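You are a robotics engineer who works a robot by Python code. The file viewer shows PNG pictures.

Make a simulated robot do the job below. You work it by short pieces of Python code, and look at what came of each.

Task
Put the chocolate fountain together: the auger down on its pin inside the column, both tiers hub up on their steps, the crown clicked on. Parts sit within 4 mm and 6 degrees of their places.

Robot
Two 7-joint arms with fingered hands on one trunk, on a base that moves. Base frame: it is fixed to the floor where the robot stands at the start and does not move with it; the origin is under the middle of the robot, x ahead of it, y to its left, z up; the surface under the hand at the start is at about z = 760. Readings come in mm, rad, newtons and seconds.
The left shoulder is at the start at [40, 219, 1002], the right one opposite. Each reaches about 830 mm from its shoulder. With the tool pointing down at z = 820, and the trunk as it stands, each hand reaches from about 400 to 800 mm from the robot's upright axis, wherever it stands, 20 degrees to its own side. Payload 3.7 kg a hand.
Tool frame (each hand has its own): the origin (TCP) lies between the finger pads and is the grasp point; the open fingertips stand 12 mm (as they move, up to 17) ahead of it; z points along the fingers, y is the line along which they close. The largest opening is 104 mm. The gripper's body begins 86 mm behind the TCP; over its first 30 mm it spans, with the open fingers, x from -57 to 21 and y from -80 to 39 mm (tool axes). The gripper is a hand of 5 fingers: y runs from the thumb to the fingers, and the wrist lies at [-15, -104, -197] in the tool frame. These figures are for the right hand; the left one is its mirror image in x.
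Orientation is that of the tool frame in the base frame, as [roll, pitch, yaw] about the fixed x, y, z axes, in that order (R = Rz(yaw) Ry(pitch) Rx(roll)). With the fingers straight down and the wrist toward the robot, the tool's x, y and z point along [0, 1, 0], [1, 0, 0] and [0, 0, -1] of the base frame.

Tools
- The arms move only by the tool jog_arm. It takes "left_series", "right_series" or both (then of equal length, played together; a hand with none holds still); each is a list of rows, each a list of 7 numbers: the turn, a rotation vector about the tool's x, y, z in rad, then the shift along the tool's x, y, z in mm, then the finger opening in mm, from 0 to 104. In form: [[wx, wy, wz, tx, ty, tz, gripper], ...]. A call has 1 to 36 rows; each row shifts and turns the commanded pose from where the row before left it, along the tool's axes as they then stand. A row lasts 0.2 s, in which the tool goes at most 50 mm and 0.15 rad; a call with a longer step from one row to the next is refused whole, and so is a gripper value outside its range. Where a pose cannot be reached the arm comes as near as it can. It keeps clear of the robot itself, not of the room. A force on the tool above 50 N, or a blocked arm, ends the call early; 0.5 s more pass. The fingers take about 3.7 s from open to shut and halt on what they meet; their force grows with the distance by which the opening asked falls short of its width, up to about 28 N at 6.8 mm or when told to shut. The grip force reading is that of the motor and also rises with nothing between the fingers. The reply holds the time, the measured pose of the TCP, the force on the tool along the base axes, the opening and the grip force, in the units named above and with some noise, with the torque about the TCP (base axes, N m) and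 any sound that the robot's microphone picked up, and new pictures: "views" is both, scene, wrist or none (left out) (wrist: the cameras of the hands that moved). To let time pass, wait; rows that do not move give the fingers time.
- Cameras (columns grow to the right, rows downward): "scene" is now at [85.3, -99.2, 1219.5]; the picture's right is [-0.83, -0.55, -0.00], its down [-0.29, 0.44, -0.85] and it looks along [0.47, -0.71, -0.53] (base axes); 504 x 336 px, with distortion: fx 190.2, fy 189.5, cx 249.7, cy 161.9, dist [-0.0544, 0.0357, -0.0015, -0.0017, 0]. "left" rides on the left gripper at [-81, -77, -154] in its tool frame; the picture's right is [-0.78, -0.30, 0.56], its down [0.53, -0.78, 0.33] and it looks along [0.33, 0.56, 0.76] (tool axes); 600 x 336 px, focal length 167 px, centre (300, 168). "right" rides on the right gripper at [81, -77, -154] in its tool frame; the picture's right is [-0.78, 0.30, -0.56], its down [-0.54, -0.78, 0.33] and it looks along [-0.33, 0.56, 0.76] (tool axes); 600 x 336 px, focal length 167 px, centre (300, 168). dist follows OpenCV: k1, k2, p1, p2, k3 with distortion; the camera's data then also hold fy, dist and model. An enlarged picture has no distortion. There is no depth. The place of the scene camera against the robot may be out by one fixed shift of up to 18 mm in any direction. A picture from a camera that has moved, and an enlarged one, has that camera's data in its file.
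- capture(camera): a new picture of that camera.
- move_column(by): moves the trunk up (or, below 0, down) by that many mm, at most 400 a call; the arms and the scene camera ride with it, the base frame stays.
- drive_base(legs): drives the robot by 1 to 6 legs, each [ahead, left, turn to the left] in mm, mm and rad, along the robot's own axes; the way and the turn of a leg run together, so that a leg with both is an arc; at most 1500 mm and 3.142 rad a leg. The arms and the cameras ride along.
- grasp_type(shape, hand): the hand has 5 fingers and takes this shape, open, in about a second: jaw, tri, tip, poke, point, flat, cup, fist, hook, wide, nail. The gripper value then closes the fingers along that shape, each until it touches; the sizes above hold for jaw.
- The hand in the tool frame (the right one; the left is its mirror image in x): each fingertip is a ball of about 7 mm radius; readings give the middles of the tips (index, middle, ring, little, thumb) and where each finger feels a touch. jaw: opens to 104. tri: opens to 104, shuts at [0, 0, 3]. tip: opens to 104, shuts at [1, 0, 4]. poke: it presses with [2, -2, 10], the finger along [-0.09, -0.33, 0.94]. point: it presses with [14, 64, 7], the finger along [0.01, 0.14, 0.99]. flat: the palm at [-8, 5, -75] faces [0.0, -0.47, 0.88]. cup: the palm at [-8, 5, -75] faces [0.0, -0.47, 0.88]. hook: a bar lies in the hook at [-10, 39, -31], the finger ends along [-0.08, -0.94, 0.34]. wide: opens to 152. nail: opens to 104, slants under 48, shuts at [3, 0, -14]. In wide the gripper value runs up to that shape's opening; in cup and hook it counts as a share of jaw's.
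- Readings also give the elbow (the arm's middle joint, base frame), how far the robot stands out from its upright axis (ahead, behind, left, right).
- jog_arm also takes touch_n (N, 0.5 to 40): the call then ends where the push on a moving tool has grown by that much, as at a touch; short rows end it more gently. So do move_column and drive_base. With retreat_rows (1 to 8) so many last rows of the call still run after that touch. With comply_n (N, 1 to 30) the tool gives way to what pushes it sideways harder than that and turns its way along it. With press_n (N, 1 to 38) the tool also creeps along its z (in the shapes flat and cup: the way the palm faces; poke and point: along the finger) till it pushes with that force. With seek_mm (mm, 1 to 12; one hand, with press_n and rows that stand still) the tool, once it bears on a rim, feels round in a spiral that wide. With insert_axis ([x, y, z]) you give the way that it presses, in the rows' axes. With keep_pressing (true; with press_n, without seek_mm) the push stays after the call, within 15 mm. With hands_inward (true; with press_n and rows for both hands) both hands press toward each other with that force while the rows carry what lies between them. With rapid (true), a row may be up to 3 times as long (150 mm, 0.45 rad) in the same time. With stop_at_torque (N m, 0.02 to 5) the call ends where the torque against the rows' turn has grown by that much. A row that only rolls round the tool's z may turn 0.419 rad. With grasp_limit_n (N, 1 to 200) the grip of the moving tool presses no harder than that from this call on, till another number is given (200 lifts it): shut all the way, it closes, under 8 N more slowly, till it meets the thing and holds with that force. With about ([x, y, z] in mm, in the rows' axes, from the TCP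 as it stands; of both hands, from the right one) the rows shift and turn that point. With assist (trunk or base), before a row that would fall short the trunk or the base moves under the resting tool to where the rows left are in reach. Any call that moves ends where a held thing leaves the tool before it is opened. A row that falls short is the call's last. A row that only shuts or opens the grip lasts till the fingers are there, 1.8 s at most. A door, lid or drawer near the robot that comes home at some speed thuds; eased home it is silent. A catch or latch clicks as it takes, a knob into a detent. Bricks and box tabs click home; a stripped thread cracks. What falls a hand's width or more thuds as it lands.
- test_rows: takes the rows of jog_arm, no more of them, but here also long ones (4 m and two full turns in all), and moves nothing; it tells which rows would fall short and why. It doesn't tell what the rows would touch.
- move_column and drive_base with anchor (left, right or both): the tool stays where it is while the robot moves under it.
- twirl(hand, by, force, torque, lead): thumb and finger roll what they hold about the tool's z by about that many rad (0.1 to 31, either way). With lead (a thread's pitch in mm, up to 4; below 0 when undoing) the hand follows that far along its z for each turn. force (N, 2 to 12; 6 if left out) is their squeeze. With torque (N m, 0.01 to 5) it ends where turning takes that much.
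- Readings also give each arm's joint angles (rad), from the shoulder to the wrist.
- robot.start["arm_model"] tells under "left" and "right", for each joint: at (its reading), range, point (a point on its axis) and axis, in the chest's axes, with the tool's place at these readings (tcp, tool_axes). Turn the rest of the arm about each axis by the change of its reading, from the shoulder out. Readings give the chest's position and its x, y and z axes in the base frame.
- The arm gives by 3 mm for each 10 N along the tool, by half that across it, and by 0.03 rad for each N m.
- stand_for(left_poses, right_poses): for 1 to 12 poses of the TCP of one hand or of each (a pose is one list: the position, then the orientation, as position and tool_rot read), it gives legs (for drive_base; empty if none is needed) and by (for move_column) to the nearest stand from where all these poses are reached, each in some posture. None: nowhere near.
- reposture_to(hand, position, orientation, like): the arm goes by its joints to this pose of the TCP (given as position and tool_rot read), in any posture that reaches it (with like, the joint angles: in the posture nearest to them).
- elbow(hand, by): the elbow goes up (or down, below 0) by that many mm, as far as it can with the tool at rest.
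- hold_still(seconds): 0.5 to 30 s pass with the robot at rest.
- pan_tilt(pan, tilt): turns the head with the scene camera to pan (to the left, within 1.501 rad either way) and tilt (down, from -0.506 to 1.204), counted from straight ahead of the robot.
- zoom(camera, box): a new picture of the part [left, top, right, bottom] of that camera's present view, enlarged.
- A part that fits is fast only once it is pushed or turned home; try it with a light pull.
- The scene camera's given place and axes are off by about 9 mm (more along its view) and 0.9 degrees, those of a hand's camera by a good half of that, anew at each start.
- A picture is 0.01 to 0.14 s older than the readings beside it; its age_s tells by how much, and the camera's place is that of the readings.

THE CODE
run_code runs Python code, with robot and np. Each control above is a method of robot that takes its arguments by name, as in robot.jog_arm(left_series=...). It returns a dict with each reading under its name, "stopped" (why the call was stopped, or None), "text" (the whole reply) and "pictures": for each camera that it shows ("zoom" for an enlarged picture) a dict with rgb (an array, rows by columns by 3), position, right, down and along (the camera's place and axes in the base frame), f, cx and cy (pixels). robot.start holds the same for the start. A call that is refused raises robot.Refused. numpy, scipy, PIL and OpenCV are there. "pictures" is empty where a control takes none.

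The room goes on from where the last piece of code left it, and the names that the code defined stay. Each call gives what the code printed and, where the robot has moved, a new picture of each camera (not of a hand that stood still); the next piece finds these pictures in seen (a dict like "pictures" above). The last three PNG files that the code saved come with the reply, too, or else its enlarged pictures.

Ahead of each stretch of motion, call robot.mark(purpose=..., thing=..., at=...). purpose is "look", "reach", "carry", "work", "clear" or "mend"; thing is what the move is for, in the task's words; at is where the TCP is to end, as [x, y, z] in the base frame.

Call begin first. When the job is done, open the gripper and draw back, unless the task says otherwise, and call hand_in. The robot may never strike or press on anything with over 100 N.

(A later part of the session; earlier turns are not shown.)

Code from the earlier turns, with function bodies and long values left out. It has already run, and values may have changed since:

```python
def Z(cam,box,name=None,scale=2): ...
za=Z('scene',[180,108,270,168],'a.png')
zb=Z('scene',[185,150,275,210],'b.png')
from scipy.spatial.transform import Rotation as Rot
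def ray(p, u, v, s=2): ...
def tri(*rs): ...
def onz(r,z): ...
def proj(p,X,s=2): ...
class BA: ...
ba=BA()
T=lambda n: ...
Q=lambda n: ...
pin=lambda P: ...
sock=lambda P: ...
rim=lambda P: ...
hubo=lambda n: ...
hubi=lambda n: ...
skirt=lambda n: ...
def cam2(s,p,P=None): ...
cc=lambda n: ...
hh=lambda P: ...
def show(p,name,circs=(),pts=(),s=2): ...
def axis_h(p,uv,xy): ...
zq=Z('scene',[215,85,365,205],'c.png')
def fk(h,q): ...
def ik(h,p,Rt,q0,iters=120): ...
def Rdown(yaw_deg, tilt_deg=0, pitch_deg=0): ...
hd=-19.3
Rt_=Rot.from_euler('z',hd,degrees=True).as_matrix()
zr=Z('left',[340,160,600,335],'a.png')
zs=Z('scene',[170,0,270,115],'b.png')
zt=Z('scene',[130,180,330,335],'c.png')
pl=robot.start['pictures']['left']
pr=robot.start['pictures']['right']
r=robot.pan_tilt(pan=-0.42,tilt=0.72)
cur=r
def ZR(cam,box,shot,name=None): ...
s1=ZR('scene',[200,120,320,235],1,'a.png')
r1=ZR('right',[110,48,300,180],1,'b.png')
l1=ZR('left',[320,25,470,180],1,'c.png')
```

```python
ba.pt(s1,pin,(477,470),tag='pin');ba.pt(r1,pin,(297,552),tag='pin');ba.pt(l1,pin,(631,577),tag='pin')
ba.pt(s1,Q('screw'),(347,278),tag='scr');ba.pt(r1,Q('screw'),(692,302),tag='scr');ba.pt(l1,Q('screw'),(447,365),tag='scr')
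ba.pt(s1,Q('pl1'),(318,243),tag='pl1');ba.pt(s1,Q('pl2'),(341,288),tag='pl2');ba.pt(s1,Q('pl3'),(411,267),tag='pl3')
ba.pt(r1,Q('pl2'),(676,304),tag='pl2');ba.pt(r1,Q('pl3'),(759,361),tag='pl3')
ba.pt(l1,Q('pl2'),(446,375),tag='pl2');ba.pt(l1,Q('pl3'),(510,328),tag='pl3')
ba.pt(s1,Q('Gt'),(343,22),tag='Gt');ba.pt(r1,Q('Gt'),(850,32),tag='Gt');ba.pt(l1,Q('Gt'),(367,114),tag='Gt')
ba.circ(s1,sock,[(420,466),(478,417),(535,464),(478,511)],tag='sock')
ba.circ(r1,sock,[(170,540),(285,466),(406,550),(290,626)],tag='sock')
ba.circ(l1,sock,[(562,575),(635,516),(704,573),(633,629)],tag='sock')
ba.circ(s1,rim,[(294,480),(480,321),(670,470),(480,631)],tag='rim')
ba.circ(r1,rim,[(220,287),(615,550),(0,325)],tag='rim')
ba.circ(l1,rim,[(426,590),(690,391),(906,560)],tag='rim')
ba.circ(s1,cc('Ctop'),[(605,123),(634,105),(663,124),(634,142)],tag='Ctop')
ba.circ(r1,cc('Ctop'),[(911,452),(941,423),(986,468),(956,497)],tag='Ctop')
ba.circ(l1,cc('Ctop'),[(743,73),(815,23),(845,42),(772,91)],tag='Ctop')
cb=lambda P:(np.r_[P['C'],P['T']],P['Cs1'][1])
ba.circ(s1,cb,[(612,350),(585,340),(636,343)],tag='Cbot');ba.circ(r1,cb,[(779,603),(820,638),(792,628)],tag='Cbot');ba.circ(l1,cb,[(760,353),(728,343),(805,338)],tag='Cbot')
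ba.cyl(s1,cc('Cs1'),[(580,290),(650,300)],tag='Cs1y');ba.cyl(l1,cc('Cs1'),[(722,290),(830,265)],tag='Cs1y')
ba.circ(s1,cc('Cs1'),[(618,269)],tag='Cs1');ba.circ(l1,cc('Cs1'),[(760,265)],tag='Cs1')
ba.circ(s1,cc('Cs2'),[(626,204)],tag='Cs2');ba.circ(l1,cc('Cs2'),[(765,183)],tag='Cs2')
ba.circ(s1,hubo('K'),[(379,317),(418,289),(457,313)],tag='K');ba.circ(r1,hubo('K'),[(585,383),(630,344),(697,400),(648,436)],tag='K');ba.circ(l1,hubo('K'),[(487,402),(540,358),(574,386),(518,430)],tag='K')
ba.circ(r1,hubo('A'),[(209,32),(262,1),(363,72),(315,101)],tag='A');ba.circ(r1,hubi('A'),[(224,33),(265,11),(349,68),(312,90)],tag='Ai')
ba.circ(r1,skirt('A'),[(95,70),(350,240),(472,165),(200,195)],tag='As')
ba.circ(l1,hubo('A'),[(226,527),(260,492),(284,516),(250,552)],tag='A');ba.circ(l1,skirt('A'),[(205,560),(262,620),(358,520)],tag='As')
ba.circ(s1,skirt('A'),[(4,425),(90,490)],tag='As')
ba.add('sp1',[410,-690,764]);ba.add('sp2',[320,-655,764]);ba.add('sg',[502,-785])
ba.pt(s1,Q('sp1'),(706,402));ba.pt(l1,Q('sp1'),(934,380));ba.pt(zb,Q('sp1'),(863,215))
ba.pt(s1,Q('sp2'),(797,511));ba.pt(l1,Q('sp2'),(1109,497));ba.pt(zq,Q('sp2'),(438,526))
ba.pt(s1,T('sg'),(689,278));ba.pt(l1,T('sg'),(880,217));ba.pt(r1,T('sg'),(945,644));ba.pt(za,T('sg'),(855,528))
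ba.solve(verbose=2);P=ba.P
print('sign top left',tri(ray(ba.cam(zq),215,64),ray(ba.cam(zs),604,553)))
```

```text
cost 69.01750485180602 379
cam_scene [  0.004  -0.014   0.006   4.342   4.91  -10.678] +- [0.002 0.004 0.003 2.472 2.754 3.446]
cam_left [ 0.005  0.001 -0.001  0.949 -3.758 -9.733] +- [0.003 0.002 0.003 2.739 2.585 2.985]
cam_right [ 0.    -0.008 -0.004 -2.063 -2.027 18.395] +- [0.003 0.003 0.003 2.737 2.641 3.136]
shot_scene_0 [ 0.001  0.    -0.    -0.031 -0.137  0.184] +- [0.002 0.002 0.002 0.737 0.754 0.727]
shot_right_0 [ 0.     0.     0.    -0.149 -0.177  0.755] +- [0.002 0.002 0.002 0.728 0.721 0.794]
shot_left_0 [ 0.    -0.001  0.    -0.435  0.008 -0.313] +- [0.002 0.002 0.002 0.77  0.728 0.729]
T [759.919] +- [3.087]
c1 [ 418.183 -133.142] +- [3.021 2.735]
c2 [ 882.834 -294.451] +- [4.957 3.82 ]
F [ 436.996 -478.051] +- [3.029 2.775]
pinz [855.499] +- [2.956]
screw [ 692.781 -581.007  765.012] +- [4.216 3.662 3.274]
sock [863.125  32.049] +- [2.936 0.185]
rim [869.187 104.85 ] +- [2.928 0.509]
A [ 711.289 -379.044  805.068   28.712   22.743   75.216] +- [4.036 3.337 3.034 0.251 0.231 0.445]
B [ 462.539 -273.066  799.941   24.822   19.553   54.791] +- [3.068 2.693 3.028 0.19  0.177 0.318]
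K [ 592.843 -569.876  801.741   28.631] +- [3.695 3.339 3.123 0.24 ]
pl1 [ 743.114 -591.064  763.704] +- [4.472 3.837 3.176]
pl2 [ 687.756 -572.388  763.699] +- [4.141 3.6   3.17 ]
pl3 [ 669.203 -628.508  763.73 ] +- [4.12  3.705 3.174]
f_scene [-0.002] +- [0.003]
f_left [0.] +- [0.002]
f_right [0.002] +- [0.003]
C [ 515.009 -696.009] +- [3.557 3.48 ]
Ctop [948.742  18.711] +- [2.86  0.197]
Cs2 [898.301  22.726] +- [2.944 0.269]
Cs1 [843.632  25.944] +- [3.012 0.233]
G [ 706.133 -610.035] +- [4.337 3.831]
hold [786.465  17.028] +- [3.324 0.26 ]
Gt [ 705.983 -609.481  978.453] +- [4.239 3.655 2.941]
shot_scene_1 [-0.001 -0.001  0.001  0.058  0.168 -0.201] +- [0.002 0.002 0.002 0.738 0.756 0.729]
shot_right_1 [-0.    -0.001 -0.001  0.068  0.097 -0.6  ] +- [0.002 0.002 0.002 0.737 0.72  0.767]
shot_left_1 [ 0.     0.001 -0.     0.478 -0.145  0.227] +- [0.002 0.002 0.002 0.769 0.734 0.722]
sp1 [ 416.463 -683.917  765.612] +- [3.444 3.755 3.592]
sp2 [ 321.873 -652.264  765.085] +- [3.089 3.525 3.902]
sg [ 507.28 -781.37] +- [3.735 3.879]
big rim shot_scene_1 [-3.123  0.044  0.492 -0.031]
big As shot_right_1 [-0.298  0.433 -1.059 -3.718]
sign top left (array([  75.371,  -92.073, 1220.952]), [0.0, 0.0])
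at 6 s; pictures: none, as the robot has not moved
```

```python
from scipy.spatial.transform import Slerp
from scipy.ndimage import gaussian_filter1d
def pose(h='right',r=None):
    r=r or cur
    return np.array(r[h+'_position'],float),Rot.from_euler('xyz',r[h+'_tool_rot']).as_matrix()
GR={'left':104.,'right':104.}
def dense(h,wps,blend=15,start=None):
    p0,R0=start or pose(h)
    ps=[p0]+[np.array(w[0],float) for w in wps]; Rs=[R0]
    for w in wps: Rs.append(w[1] if len(w)>1 and w[1] is not None else Rs[-1])
    rv=[Rot.from_matrix(R@R0.T).as_rotvec()*330 for R in Rs]
    X=np.c_[np.array(ps),np.array(rv)]
    d=np.diff(X,axis=0); L=np.r_[0,np.cumsum(np.maximum(np.maximum(np.linalg.norm(d[:,:3],axis=1),np.linalg.norm(d[:,3:],axis=1)),1e-3))]
    n=max(int(L[-1]*2),4); s=np.linspace(0,L[-1],n); Y=np.array([np.interp(s,L,X[:,k]) for k in range(6)]).T
    if blend and len(wps)>1:
        pad=min(n-1,int(blend*8)); Yp=np.r_[2*Y[0]-Y[pad:0:-1],Y,2*Y[-1]-Y[-2:-pad-2:-1]]
        Y=gaussian_filter1d(Yp,blend*2,axis=0,mode='nearest')[pad:pad+n]; Y[0]=X[0]; Y[-1]=X[-1]
    d=np.diff(Y,axis=0); L=np.r_[0,np.cumsum(np.maximum(np.maximum(np.linalg.norm(d[:,:3],axis=1),np.linalg.norm(d[:,3:],axis=1)),1e-6))]
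    return Y,L,R0
def prof(n,e0=2,e1=2):
    i=np.arange(n); w=np.minimum(1,np.minimum((i+1)/(e0+1),(n-i)/(e1+1))); return np.r_[0,np.cumsum(w)]/w.sum()
def plan(h,wps,step=35,grip=None,n=None,blend=15,e0=2,e1=2,start=None,ret=False):
    Y,L,R0=dense(h,wps,blend,start)
    if n is None:
        n=1
        while np.diff(prof(n,e0,e1)).max()*L[-1]>step: n+=1
    s=prof(n,e0,e1)*L[-1]; Z_=np.array([np.interp(s,L,Y[:,k]) for k in range(6)]).T
    g=GR[h] if grip is None else grip; rows=[]
    Rs=[Rot.from_rotvec(z[3:]/330).as_matrix()@R0 for z in Z_]
    for i in range(n):
        rows.append([float(x) for x in np.r_[Rot.from_matrix(Rs[i].T@Rs[i+1]).as_rotvec(),Rs[i].T@(Z_[i+1,:3]-Z_[i,:3]),g]])
    return (rows,Z_[:,:3]) if ret else rows
def brief(r,h='right'):
    skip=('left' if h=='right' else 'zzz','chest','stands','head','robot x','trunk travel')
    print('\n'.join(l for l in r['text'].split('\n') if not l.startswith(skip)))
def jog(right=None,left=None,quiet=False,**kw):
    global cur
    a={}
    if right is not None: a['right_series']=right; GR['right']=right[-1][6]
    if left is not None: a['left_series']=left; GR['left']=left[-1][6]
    cur=robot.jog_arm(**a,**kw)
    if not quiet: brief(cur,'right' if left is None else 'both')
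    return cur
still=lambda g,n=1:[[0,0,0,0,0,0,float(g)]]*n
YAW=-5.
Lp=Rt_@[560,70,1150]
lrows=plan('left',[(Lp,Rdown(hd-70))],step=40)
rrows=plan('right',[(np.r_[P['C']+[-12,0],1045],Rdown(YAW)),(np.r_[P['C']+[0,2],985],Rdown(YAW))],n=len(lrows),grip=72)
print(len(lrows),Lp)
print(robot.test_rows(left_series=lrows,right_series=rrows)['text'])
```

```text
13 [ 551.665 -119.022 1150.   ]
left hand would fall short: row 11, 12, 13 (row 11: joint 7 at its end (1 is at the shoulder); short by 19.0 mm and 0.105 rad; another posture of the arm reaches the last pose; with assist the robot looks for a place from which the rows are in reach)
left fingertips at the last pose, as now bent (base frame): [[547.0, -176.0, 1146.0], [564.0, -176.0, 1145.0], [581.0, -177.0, 1149.0], [596.0, -174.0, 1168.0], [551.0, -58.0, 1147.0]]
right fingertips at the last pose, as now bent (base frame): [[573.0, -693.0, 983.0], [572.0, -710.0, 982.0], [571.0, -727.0, 986.0], [567.0, -741.0, 1005.0], [456.0, -688.0, 984.0]]
at 6 s; pictures: scene
```

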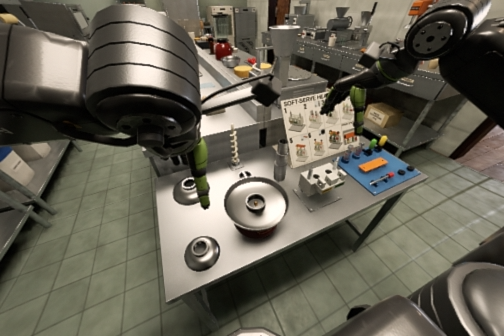

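```python
pl_,Rl_=pose('left'); cl=seen['left']
camL=(Rl_.T@(cl['position']-pl_),Rl_.T@np.c_[cl['right'],cl['down'],cl['along']])
pr_,Rr_=pose('right'); cr=seen['right']
camR=(Rr_.T@(cr['position']-pr_),Rr_.T@np.c_[cr['right'],cr['down'],cr['along']])
def view(cam,p,R,X):
    c=(np.atleast_2d(X)-(p+R@cam[0]))@(R@cam[1]); return np.round(np.c_[300+166.7*c[:,0]/c[:,2],168+166.7*c[:,1]/c[:,2]]).tolist()
for uvz,yaw,tl,pt in [((540,80,1100),-45,0,0),((540,80,1100),-30,-20,0),((540,80,1100),-20,-25,0),((540,90,1050),-30,-15,0)]:
    Lp=Rt_@uvz; R=Rdown(hd+yaw,tl,pt)
    rows=plan('left',[(Lp,R)],step=40)
    print(uvz,yaw,tl,len(rows),Rt_.T@(Lp+R@camL[0]),view(camL,Lp,R,[np.r_[P['F'],z] for z in (860,1030,1120)]+[P['A'][:3],P['B'][:3],P['Gt']]),robot.test_rows(left_series=rows)['text'][:150])
```

```text
(540, 80, 1100) -45 0 9 [ 430.423   78.37  1254.315] [[390.0, 75.0], [378.0, 8.0], [366.0, -55.0], [311.0, 141.0], [392.0, 155.0], [289.0, 55.0]] every row is in reach
left fingertips at the last pose, as now bent (base frame): [[556.0, -156.0, 1096.0], [572.0, -150.0, 1095.0], [588.0, -143.0, 1
(540, 80, 1100) -30 -20 9 [ 463.339   99.88  1271.904] [[399.0, 120.0], [419.0, 60.0], [437.0, 4.0], [307.0, 144.0], [374.0, 188.0], [322.0, 57.0]] every row is in reach
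left fingertips at the last pose, as now bent (base frame): [[569.0, -150.0, 1099.0], [581.0, -140.0, 1092.0], [595.0, -130.0, 1
(540, 80, 1100) -20 -25 9 [ 466.204  100.42  1273.09 ] [[413.0, 138.0], [446.0, 82.0], [477.0, 29.0], [316.0, 144.0], [374.0, 201.0], [348.0, 61.0]] every row is in reach
left fingertips at the last pose, as now bent (base frame): [[577.0, -143.0, 1099.0], [587.0, -132.0, 1091.0], [599.0, -120.0, 1
(540, 90, 1050) -30 -15 9 [ 455.888   96.974 1219.409] [[414.0, 92.0], [437.0, 10.0], [461.0, -78.0], [311.0, 129.0], [387.0, 171.0], [322.0, 30.0]] every row is in reach
left fingertips at the last pose, as now bent (base frame): [[572.0, -140.0, 1048.0], [585.0, -131.0, 1043.0], [599.0, -120.0, 1
at 6 s; pictures: scene
```

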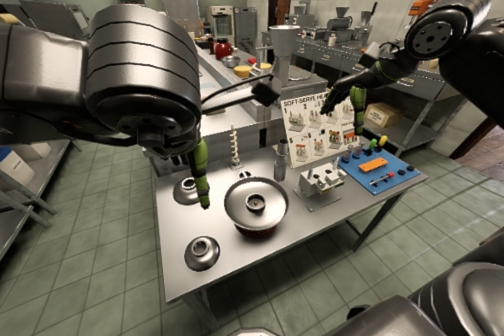

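```python
robot.mark(purpose='reach',thing='column',at=[515,-694,924])
cur=robot.grasp_type(shape='tri',hand='right')
Lp=Rt_@[540,110,1090]; RL=Rdown(hd-30,-25)
lrows=plan('left',[(Lp,RL)],n=10)
rrows=plan('right',[(np.r_[P['C']+[-12,0],1045],Rdown(YAW)),(np.r_[P['C']+[0,2],985],Rdown(YAW))],n=10,grip=72)
r=jog(right=rrows,left=lrows)
print(Lp,Rot.from_matrix(RL).as_euler('xyz'),P['C'])
s2=ZR('scene',[235,70,335,190],2,'a.png')
r2=ZR('right',[170,120,350,280],2,'b.png')
l2=ZR('left',[290,20,480,170],2,'c.png')
rd2=cur
```

```text
t: 10.3
left_position: [544.8, -72.0, 1090.5]
left_tool_rot: [3.138, 0.441, 0.705]
left_contact_force: [0.2, 0.7, 0.4]
left_wrist_torque: [-0.01, 0.02, 0.03]
left_gripper_width: 103.7
left_gripper_force: 0.1
left_shape: jaw
left_fingertips: [[-5.8, 58.2, 3.5], [11.1, 59.5, 4.4], [28.6, 59.6, 0.2], [43.2, 56.5, -18.6], [-0.3, -59.1, 2.6]]
left_joint angles: [1.484, 1.255, -1.08, 1.972, -1.208, 1.222, -2.782]
left_elbow: [402.2, 299.6, 1153.7]
right_position: [515.7, -693.5, 986.4]
right_tool_rot: [-3.138, -0.004, 1.482]
right_contact_force: [0.2, -0.3, 0.3]
right_wrist_torque: [0.03, -0.02, 0.01]
right_gripper_width: 72.0
right_gripper_force: 0.1
right_shape: tri
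right_fingertips: [[9.3, 42.8, 4.3], [-8.7, 43.4, 3.5], [-24.2, -7.2, -55.7], [-35.8, -8.0, -60.5], [0.1, -43.5, 3.0]]
right_joint angles: [1.318, 1.051, -1.073, 1.389, 1.37, -1.175, 0.042]
right_elbow: [123.9, -663.8, 1117.1]
left joints allow a turn about the tool's z of: [0.175, -3.142]
right joints allow a turn about the tool's z of: [2.443, -1.047]
[ 546.009  -74.66  1090.   ] [3.142 0.436 0.71 ] [ 515.009 -696.009]
at 10 s; pictures: scene, right, left, a.png, b.png, c.png
```

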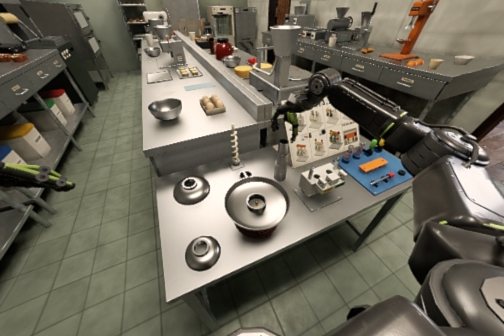

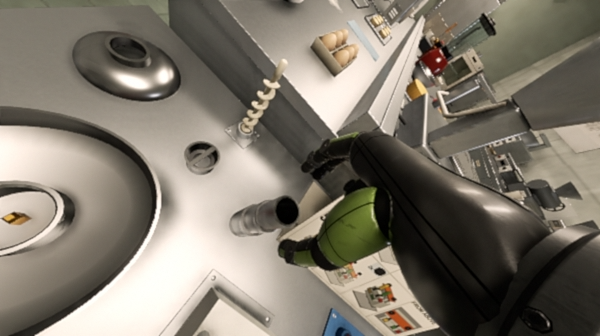

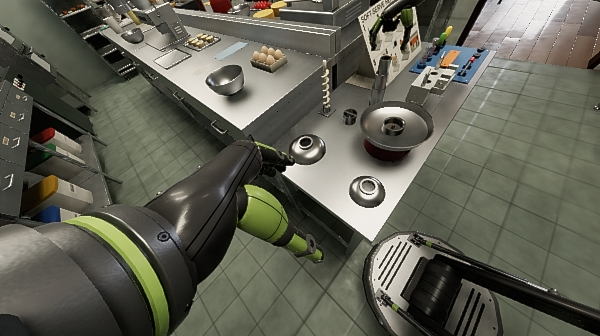

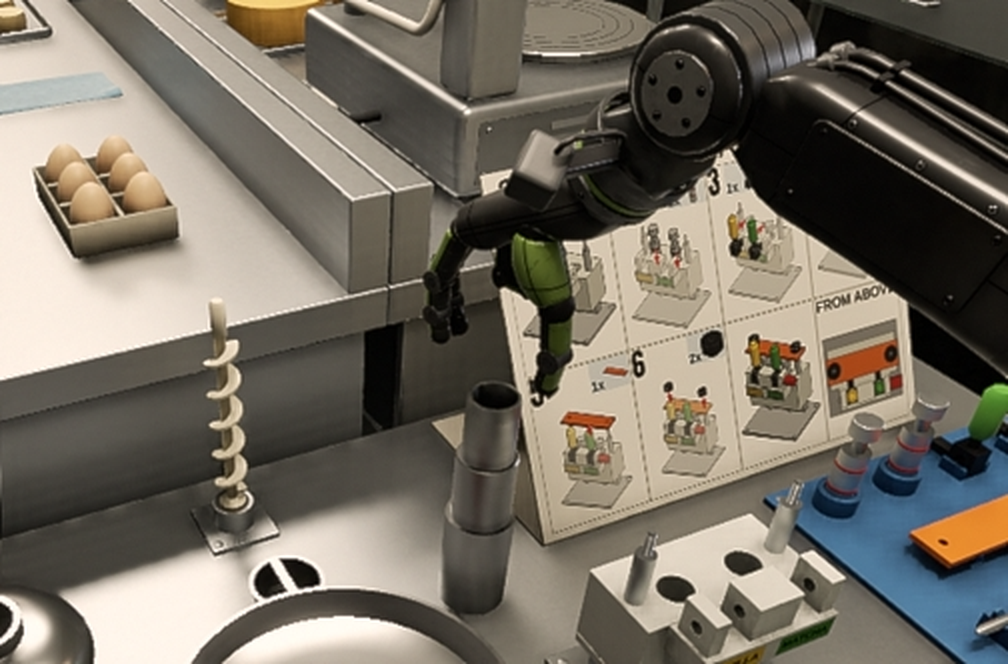

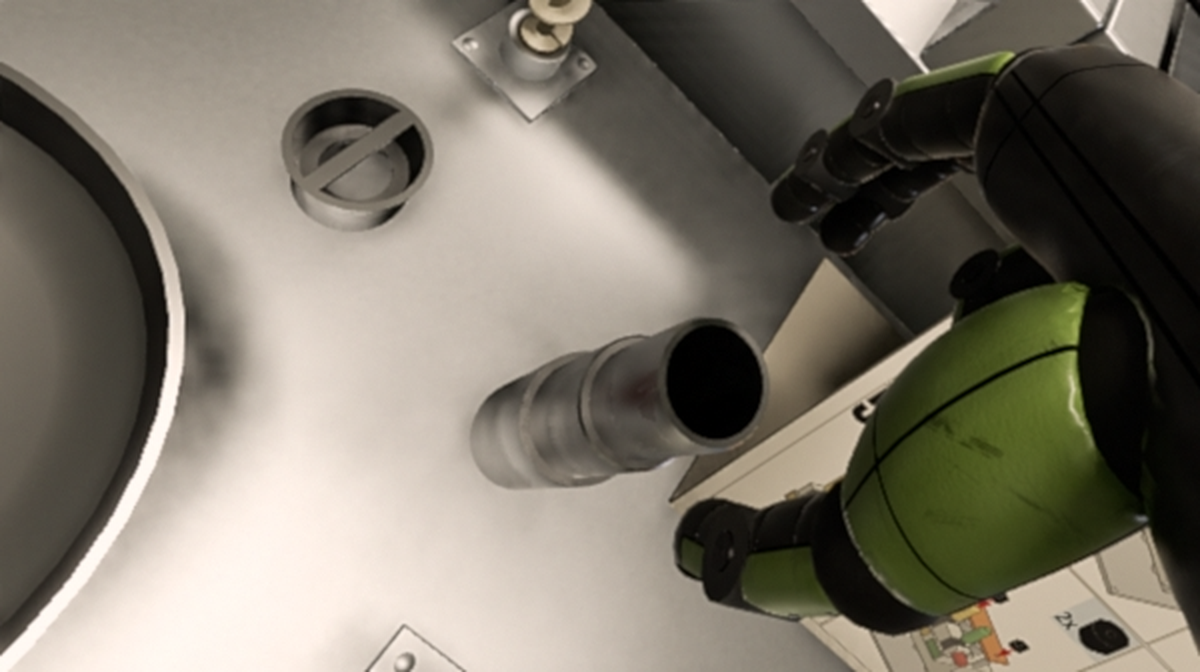

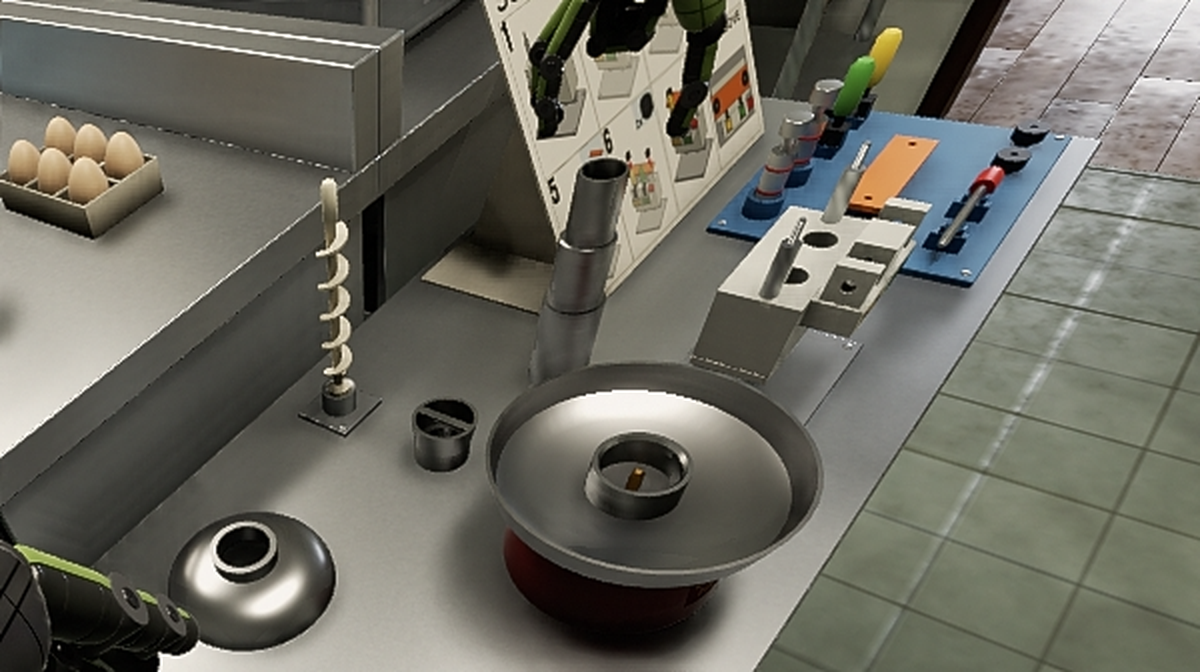

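```python
ba.pt(l2,pin,(639,470),tag='pin');ba.pt(l2,Q('screw'),(343,428),tag='scr');ba.pt(r2,Q('screw'),(470,44),tag='scr');ba.pt(s2,Q('screw'),(219,546),tag='scr')
ba.pt(l2,Q('pl1'),(299,414),tag='pl1');ba.pt(l2,Q('pl2'),(345,434),tag='pl2');ba.pt(l2,Q('pl3'),(382,398),tag='pl3')
ba.pt(r2,Q('pl2'),(453,42),tag='pl2');ba.pt(r2,Q('pl3'),(531,120),tag='pl3')
ba.pt(l2,Q('Gt'),(328,180),tag='Gt');ba.pt(s2,Q('Gt'),(216,300),tag='Gt')
ba.circ(l2,sock,[(591,466),(645,431),(692,464),(638,497)],tag='sock')
ba.circ(l2,rim,[(485,455),(650,361),(824,475),(660,574)],tag='rim')
ba.circ(r2,rim,[(185,335),(0,62),(10,650)],tag='rim')
ba.circ(l2,cc('Ctop'),[(580,169),(605,156),(629,169),(604,182)],tag='Ctop')
ba.circ(s2,cc('Ctop'),[(467,397),(494,380),(521,397),(494,414)],tag='Ctop')
ba.circ(r2,cc('Ctop'),[(661,380),(708,317),(769,388),(720,448)],tag='Ctop')
ba.add('Cin',15.7); ba.circ(r2,lambda P:(np.r_[P['C'],P['Ctop'][0]],P['Cin'][0]),[(667,380),(709,325),(762,388),(719,440)],tag='Cin')
ba.circ(r2,cb,[(471,437),(482,471),(484,401)],tag='Cbot');ba.circ(s2,cb,[(472,614)],tag='Cbot')
ba.circ(r2,hubo('K'),[(282,145),(352,88),(434,155),(362,211)],tag='K');ba.circ(l2,hubo('K'),[(412,418),(445,397),(478,417),(445,438)],tag='K')
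ba.circ(l2,hubo('A'),[(211,548),(247,520),(278,545),(243,573)],tag='A');ba.circ(l2,skirt('A'),[(336,575),(245,650)],tag='As')
ba.pt(r2,Q('sp1'),(405,662));ba.pt(r2,T('sg'),(669,501));ba.pt(s2,T('sg'),(545,544))
p2,R2=pose('right',rd2); tips=np.array(rd2['right_fingertips'])@R2.T+p2
ba.solve(verbose=1);P=ba.P
zz=ZR('left',[355,0,435,90],2); show(zz,'a.png',[cc('Ctop')(P)],list(tips))
zy=ZR('scene',[262,100,312,155],2); show(zy,'b.png',[cc('Ctop')(P)],list(tips))
show(r2,'c.png',[cc('Ctop')(P)],list(tips))
```

```text
cost 100.62964351407375 470
cam_scene [  0.005  -0.016   0.005   4.876   5.185 -11.755] +- [0.002 0.003 0.002 1.978 2.651 2.795]
cam_left [  0.003  -0.     -0.005   0.181  -2.119 -10.6  ] +- [0.002 0.002 0.003 2.044 2.117 2.386]
cam_right [ 0.003 -0.007 -0.006 -3.111 -2.042 16.459] +- [0.002 0.002 0.003 2.435 1.929 2.213]
T [761.071] +- [2.425]
c1 [ 417.096 -131.739] +- [1.906 1.674]
c2 [ 882.445 -291.777] +- [2.932 2.309]
F [ 436.636 -476.202] +- [1.819 1.792]
pinz [856.726] +- [2.381]
screw [ 692.814 -578.708  766.054] +- [2.346 2.338 2.565]
sock [864.242  32.038] +- [2.368 0.148]
rim [870.404 104.706] +- [2.369 0.346]
A [ 710.824 -376.745  806.282   28.716   22.746   75.179] +- [2.242 2.01  2.43  0.22  0.214 0.346]
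B [ 461.757 -271.408  801.036   24.81    19.544   54.746] +- [1.836 1.638 2.42  0.169 0.163 0.261]
K [ 593.232 -568.225  802.351   28.702] +- [2.082 2.122 2.458 0.189]
pl1 [ 743.4   -588.785  764.794] +- [2.528 2.499 2.51 ]
pl2 [ 688.157 -570.356  764.788] +- [2.309 2.3   2.503]
pl3 [ 669.399 -626.299  764.845] +- [2.314 2.401 2.507]
f_scene [-0.003] +- [0.003]
f_left [0.] +- [0.002]
f_right [0.002] +- [0.003]
C [ 515.408 -694.269] +- [2.09  2.312]
Ctop [949.651  18.496] +- [2.408 0.158]
Cs2 [899.256  22.731] +- [2.446 0.257]
Cs1 [844.645  26.007] +- [2.454 0.209]
G [ 706.376 -607.779] +- [2.621 2.597]
hold [787.594  17.029] +- [2.743 0.253]
Gt [ 706.145 -607.204  979.772] +- [2.433 2.381 2.48 ]
sp1 [ 416.951 -683.085  766.094] +- [2.051 2.297 2.555]
sp2 [ 322.192 -650.991  765.934] +- [2.064 2.771 3.359]
sg [ 507.857 -779.446] +- [2.249 2.653]
Cin [15.818] +- [0.26]
big rim shot_scene_1 [-3.171  0.21   0.683 -0.07 ]
big As shot_right_1 [-0.318  0.408 -0.913 -3.731]
big rim shot_right_2 [ 0.906 -1.38  -6.705]
big Ctop shot_right_2 [-2.631 -0.4   -0.982 -0.72 ]
at 10 s; pictures: a.png, b.png, c.png
```

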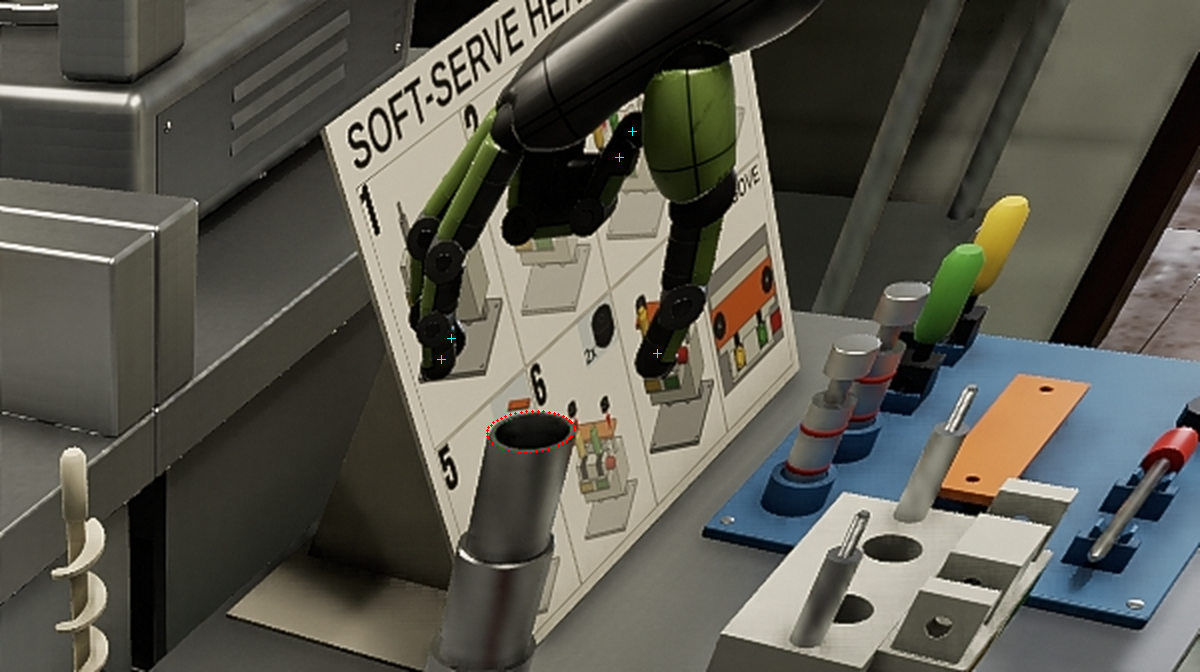

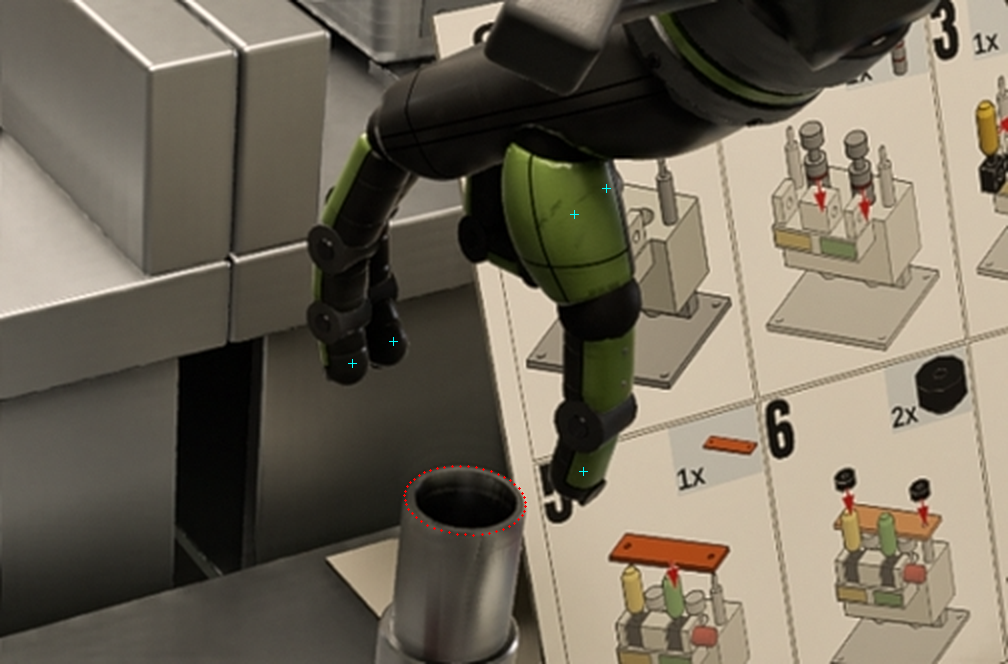

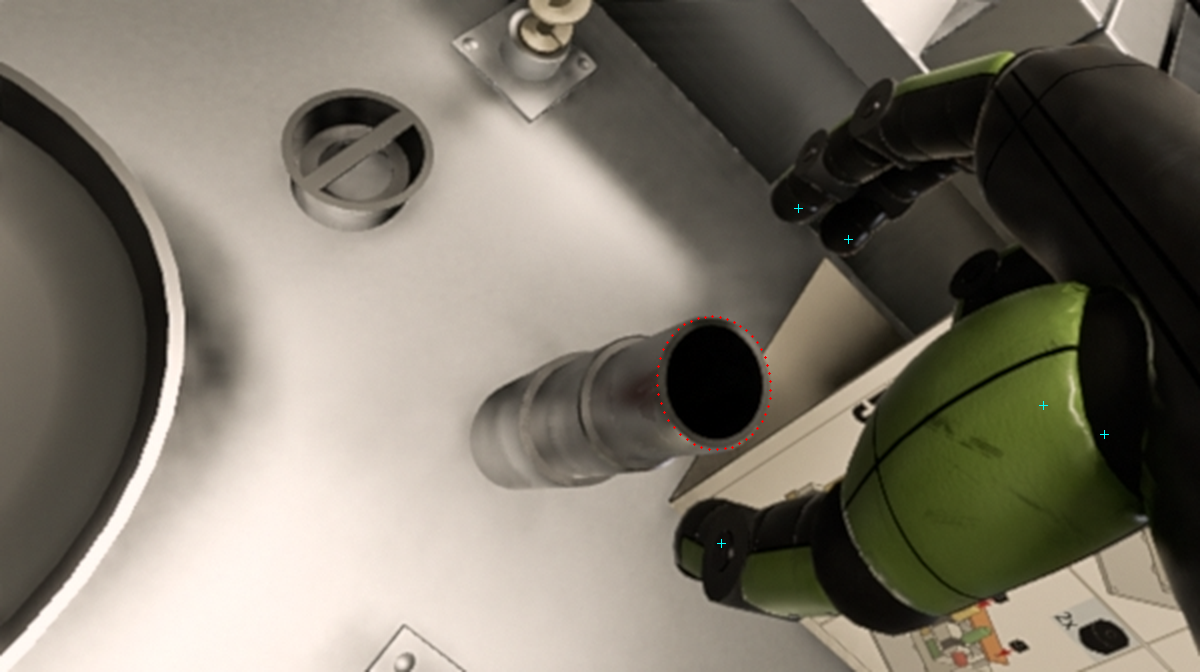

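```python
def addtips(p,rd,d,sig=4):
    pp,RR=pose('right',rd); tp=np.array(rd['right_fingertips'])@RR.T+pp
    for i,uv in d.items(): ba.pt(p,(lambda P,X=tp[i]:X),uv,sig=sig,tag='tip%d'%i)
addtips(zz,rd2,{0:(437,361),1:(449,339),4:(654,357)});addtips(zy,rd2,{0:(347,365),1:(390,345),4:(577,476)},5);addtips(r2,rd2,{0:(797,199),1:(844,229),4:(712,543)},6)
ba.solve(verbose=0);P=ba.P
print({k:P[k] for k in ('T','C','Ctop','F','sock','cam_right')})
rows=plan('right',[(np.r_[P['C'],P['Ctop'][0]-19],Rdown(YAW))],step=18,grip=62,e0=1,e1=1)
r=jog(rows)
```

```text
{'T': array([761.103]), 'C': array([ 514.828, -695.868]), 'Ctop': array([949.885,  18.509]), 'F': array([ 436.237, -477.571]), 'sock': array([864.401,  32.064]), 'cam_right': array([ 0.002, -0.007, -0.006, -1.898, -1.205, 16.577])}
t: 11.7
right_position: [513.4, -695.9, 931.2]
right_tool_rot: [3.141, 0.001, 1.484]
right_contact_force: [0.1, -0.3, -0.2]
right_wrist_torque: [0.04, -0.01, 0.02]
right_gripper_width: 61.9
right_gripper_force: 0.0
right_shape: tri
right_fingertips: [[10.1, 38.3, 4.3], [-8.6, 37.6, 4.1], [-25.8, -6.6, -55.3], [-37.5, -8.2, -61.6], [0.6, -37.4, 2.3]]
right_joint angles: [1.199, 1.063, -1.086, 1.393, 1.344, -1.044, 0.033]
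right_elbow: [118.0, -666.1, 1098.8]
right joints allow a turn about the tool's z of: [2.443, -1.047]
at 12 s; pictures: scene, right
```

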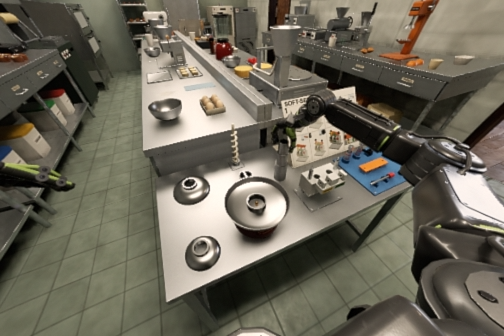

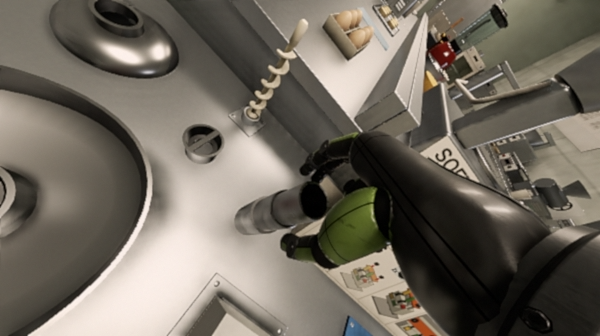

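```python
r=jog(still(0,1))
rd3=cur
r3=ZR('right',[215,140,355,270],3); show(r3,'a.png',[cc('Ctop')(P),cb(P)])
l3=ZR('left',[355,25,435,115],2); show(l3,'b.png',[cc('Ctop')(P),cc('Cs1')(P)])
```

```text
t: 13.8
right_position: [513.2, -695.7, 931.0]
right_tool_rot: [3.141, 0.001, 1.484]
right_contact_force: [-0.6, 0.5, -0.3]
right_mean force: [0.15, -0.05, 0.16]
right_wrist_torque: [0.04, 0.02, 0.0]
right_gripper_width: 25.8
right_gripper_force: 28.0
right_shape: tri
right_fingertips: [[9.5, 19.8, 4.0], [-11.3, 21.3, 3.4], [-25.4, -6.7, -60.0], [-35.5, -7.8, -65.8], [0.7, -23.3, 3.2]]
right_touch: [[8.6, 16.4, 3.7], [-8.5, 17.1, 2.8], -, -, [1.5, -19.1, 3.0]]
right_joint angles: [1.199, 1.063, -1.086, 1.393, 1.344, -1.044, 0.033]
right_elbow: [118.0, -666.1, 1098.8]
right joints allow a turn about the tool's z of: [2.443, -1.047]
at 14 s; pictures: scene, right, a.png, b.png
```

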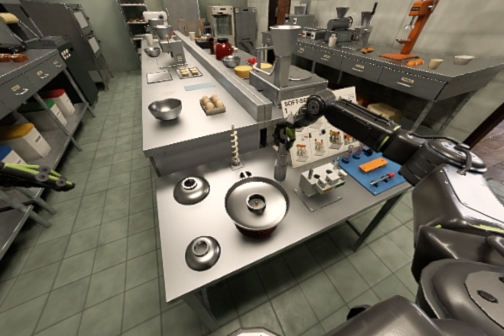

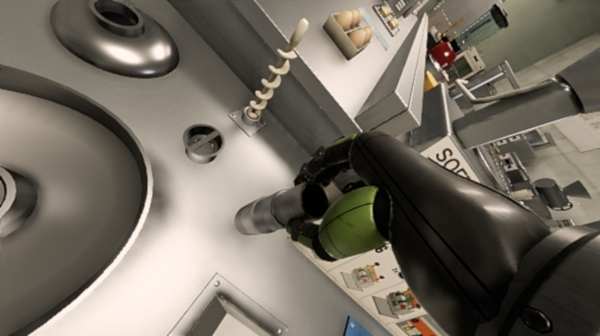

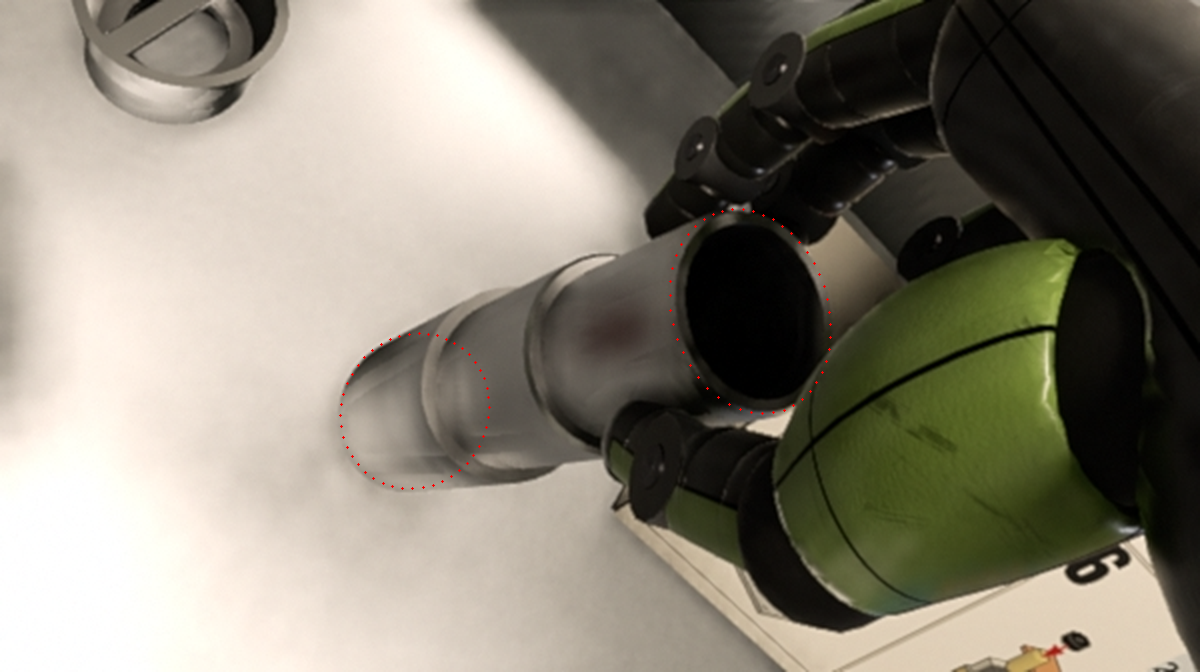

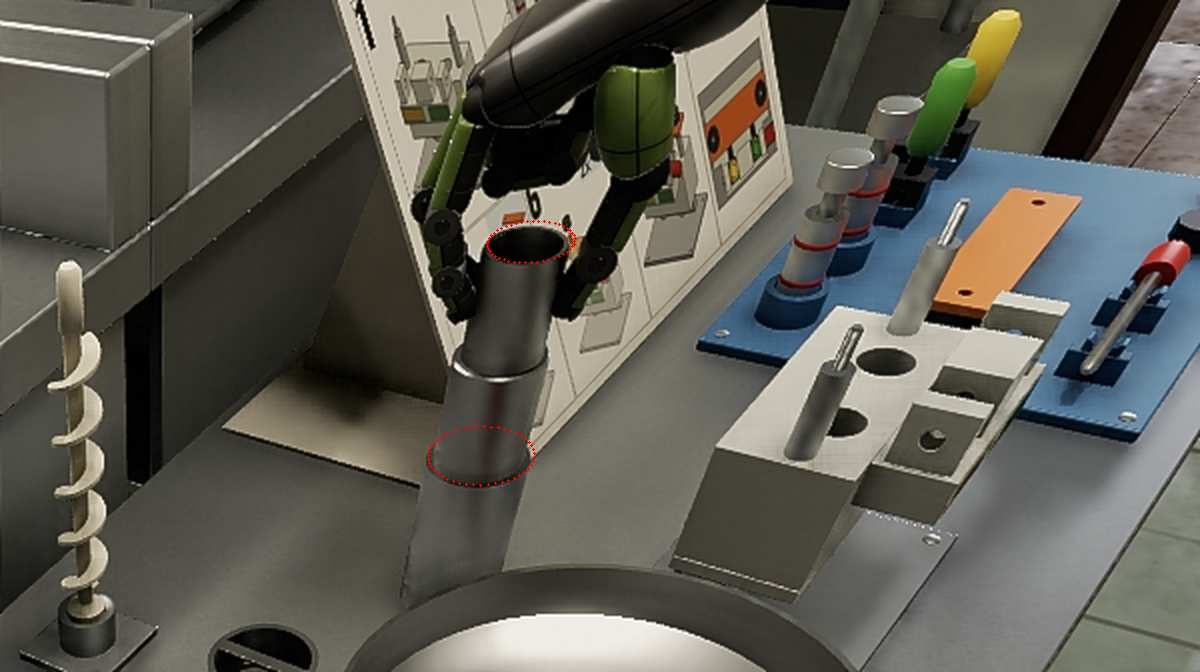

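```python
p3,R3=pose(); offC=p3-np.r_[P['C'],P['T']]; print(offC)
Ff=np.r_[P['F'],841]
robot.mark(purpose='carry',thing='column',at=list(Ff+offC))
C0=np.r_[P['C'],P['T']]
mid=P['C']+0.25*(P['F']-P['C'])
wp=[(C0+[0,0,60]+offC,R3),(np.r_[mid,905]+offC,),(np.r_[P['F']+0.05*(P['C']-P['F']),900]+offC,),(np.r_[P['F'],877]+offC,)]
rows,pts=plan('right',wp,step=32,grip=0,ret=True); print(np.c_[np.linalg.norm((pts-offC)[:,:2]-P['F'],axis=1),(pts-offC)[:,2]].T)
t=robot.test_rows(right_series=rows)['text']; print(t[:200])
if t.startswith('every'):
    r=jog(rows); rd4=cur
    r4=ZR('right',[195,165,345,270],4); l4=ZR('left',[360,50,440,150],2); s4=ZR('scene',[222,140,292,225],2)
    pp,_=pose(); cs=[sock(P),(pp-offC,26),(pp-offC+[0,0,188.8],18.5)]
    show(r4,'a.png',cs);show(l4,'b.png',cs);show(s4,'c.png',cs)
```

```text
[ -1.628   0.168 169.897]
[[232.013 232.012 231.927 227.777 212.5   194.924 174.774 144.976 114.075  83.178  52.28   21.635   5.587   0.   ]
 [761.103 771.407 792.015 822.492 849.269 874.698 897.919 903.977 903.155 902.204 901.239 897.973 885.654 877.   ]]
every row is in reach
right fingertips at the last pose, as now bent (base frame): [[456.0, -469.0, 1042.0], [455.0, -490.0, 1043.0], [426.0, -501.0, 1106.0], [424.0, -512.0, 1112.0], [413.0, -475.0, 
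t: 16.9
right_position: [436.0, -478.7, 1045.3]
right_tool_rot: [3.139, 0.001, 1.484]
right_contact_force: [0.7, -0.2, -2.3]
right_wrist_torque: [-0.04, 0.01, -0.03]
right_gripper_width: 25.5
right_gripper_force: 27.8
right_shape: tri
right_fingertips: [[9.2, 20.6, 4.3], [-8.9, 21.2, 4.4], [-25.1, -4.8, -65.3], [-37.9, -5.4, -69.8], [0.4, -23.2, 3.0]]
right_touch: [[7.7, 16.7, 4.5], [-8.3, 17.2, 3.9], -, -, [0.7, -19.2, 3.2]]
right_joint angles: [1.445, 1.059, -1.07, 2.185, 1.257, -1.494, 0.824]
right_elbow: [124.3, -668.6, 1139.8]
right joints allow a turn about the tool's z of: [2.618, -3.491]
at 17 s; pictures: scene, right, a.png, b.png, c.png
```

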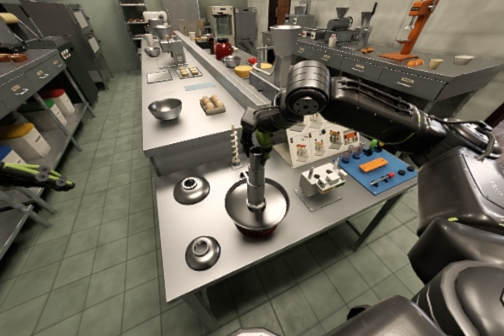

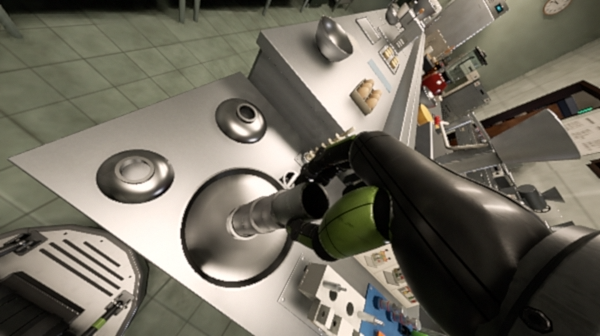

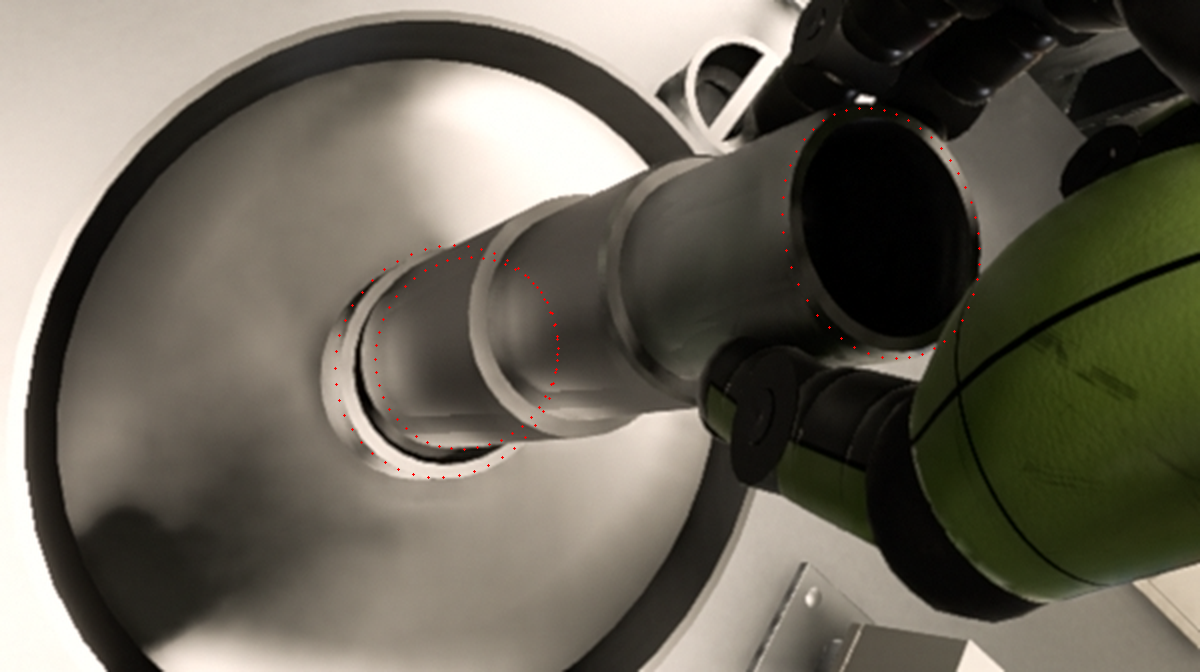

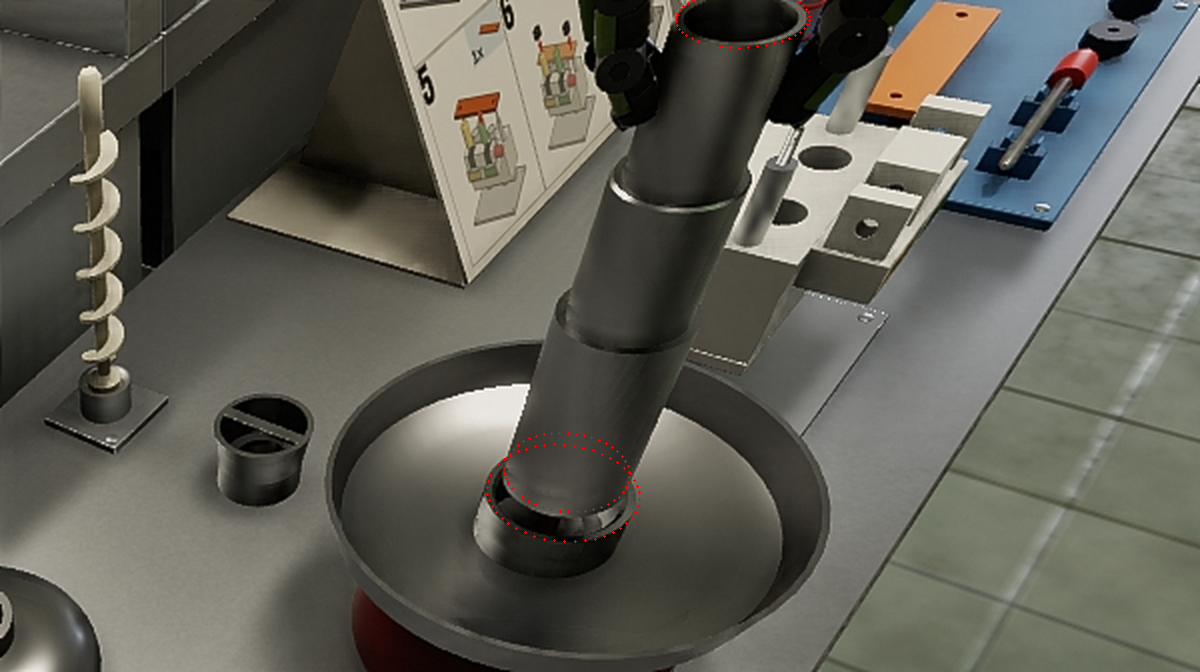

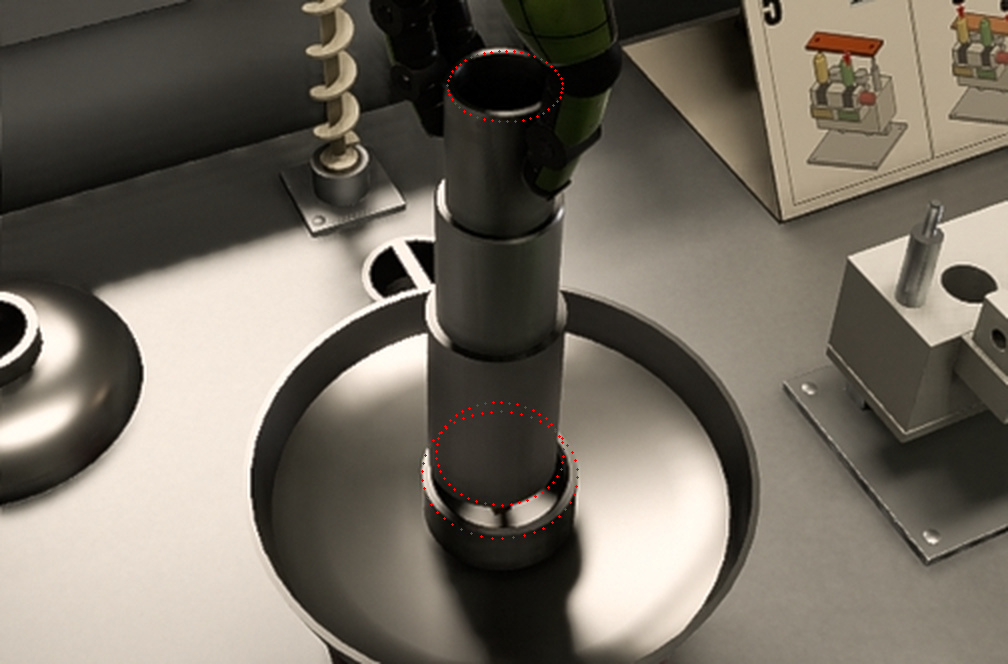

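```python
r5=ZR('right',[220,200,265,245],4,'a.png'); l5=ZR('left',[380,110,408,138],2,'b.png'); s5=ZR('scene',[241,188,269,216],2,'c.png')
```

```text
at 17 s; pictures: a.png, b.png, c.png
```

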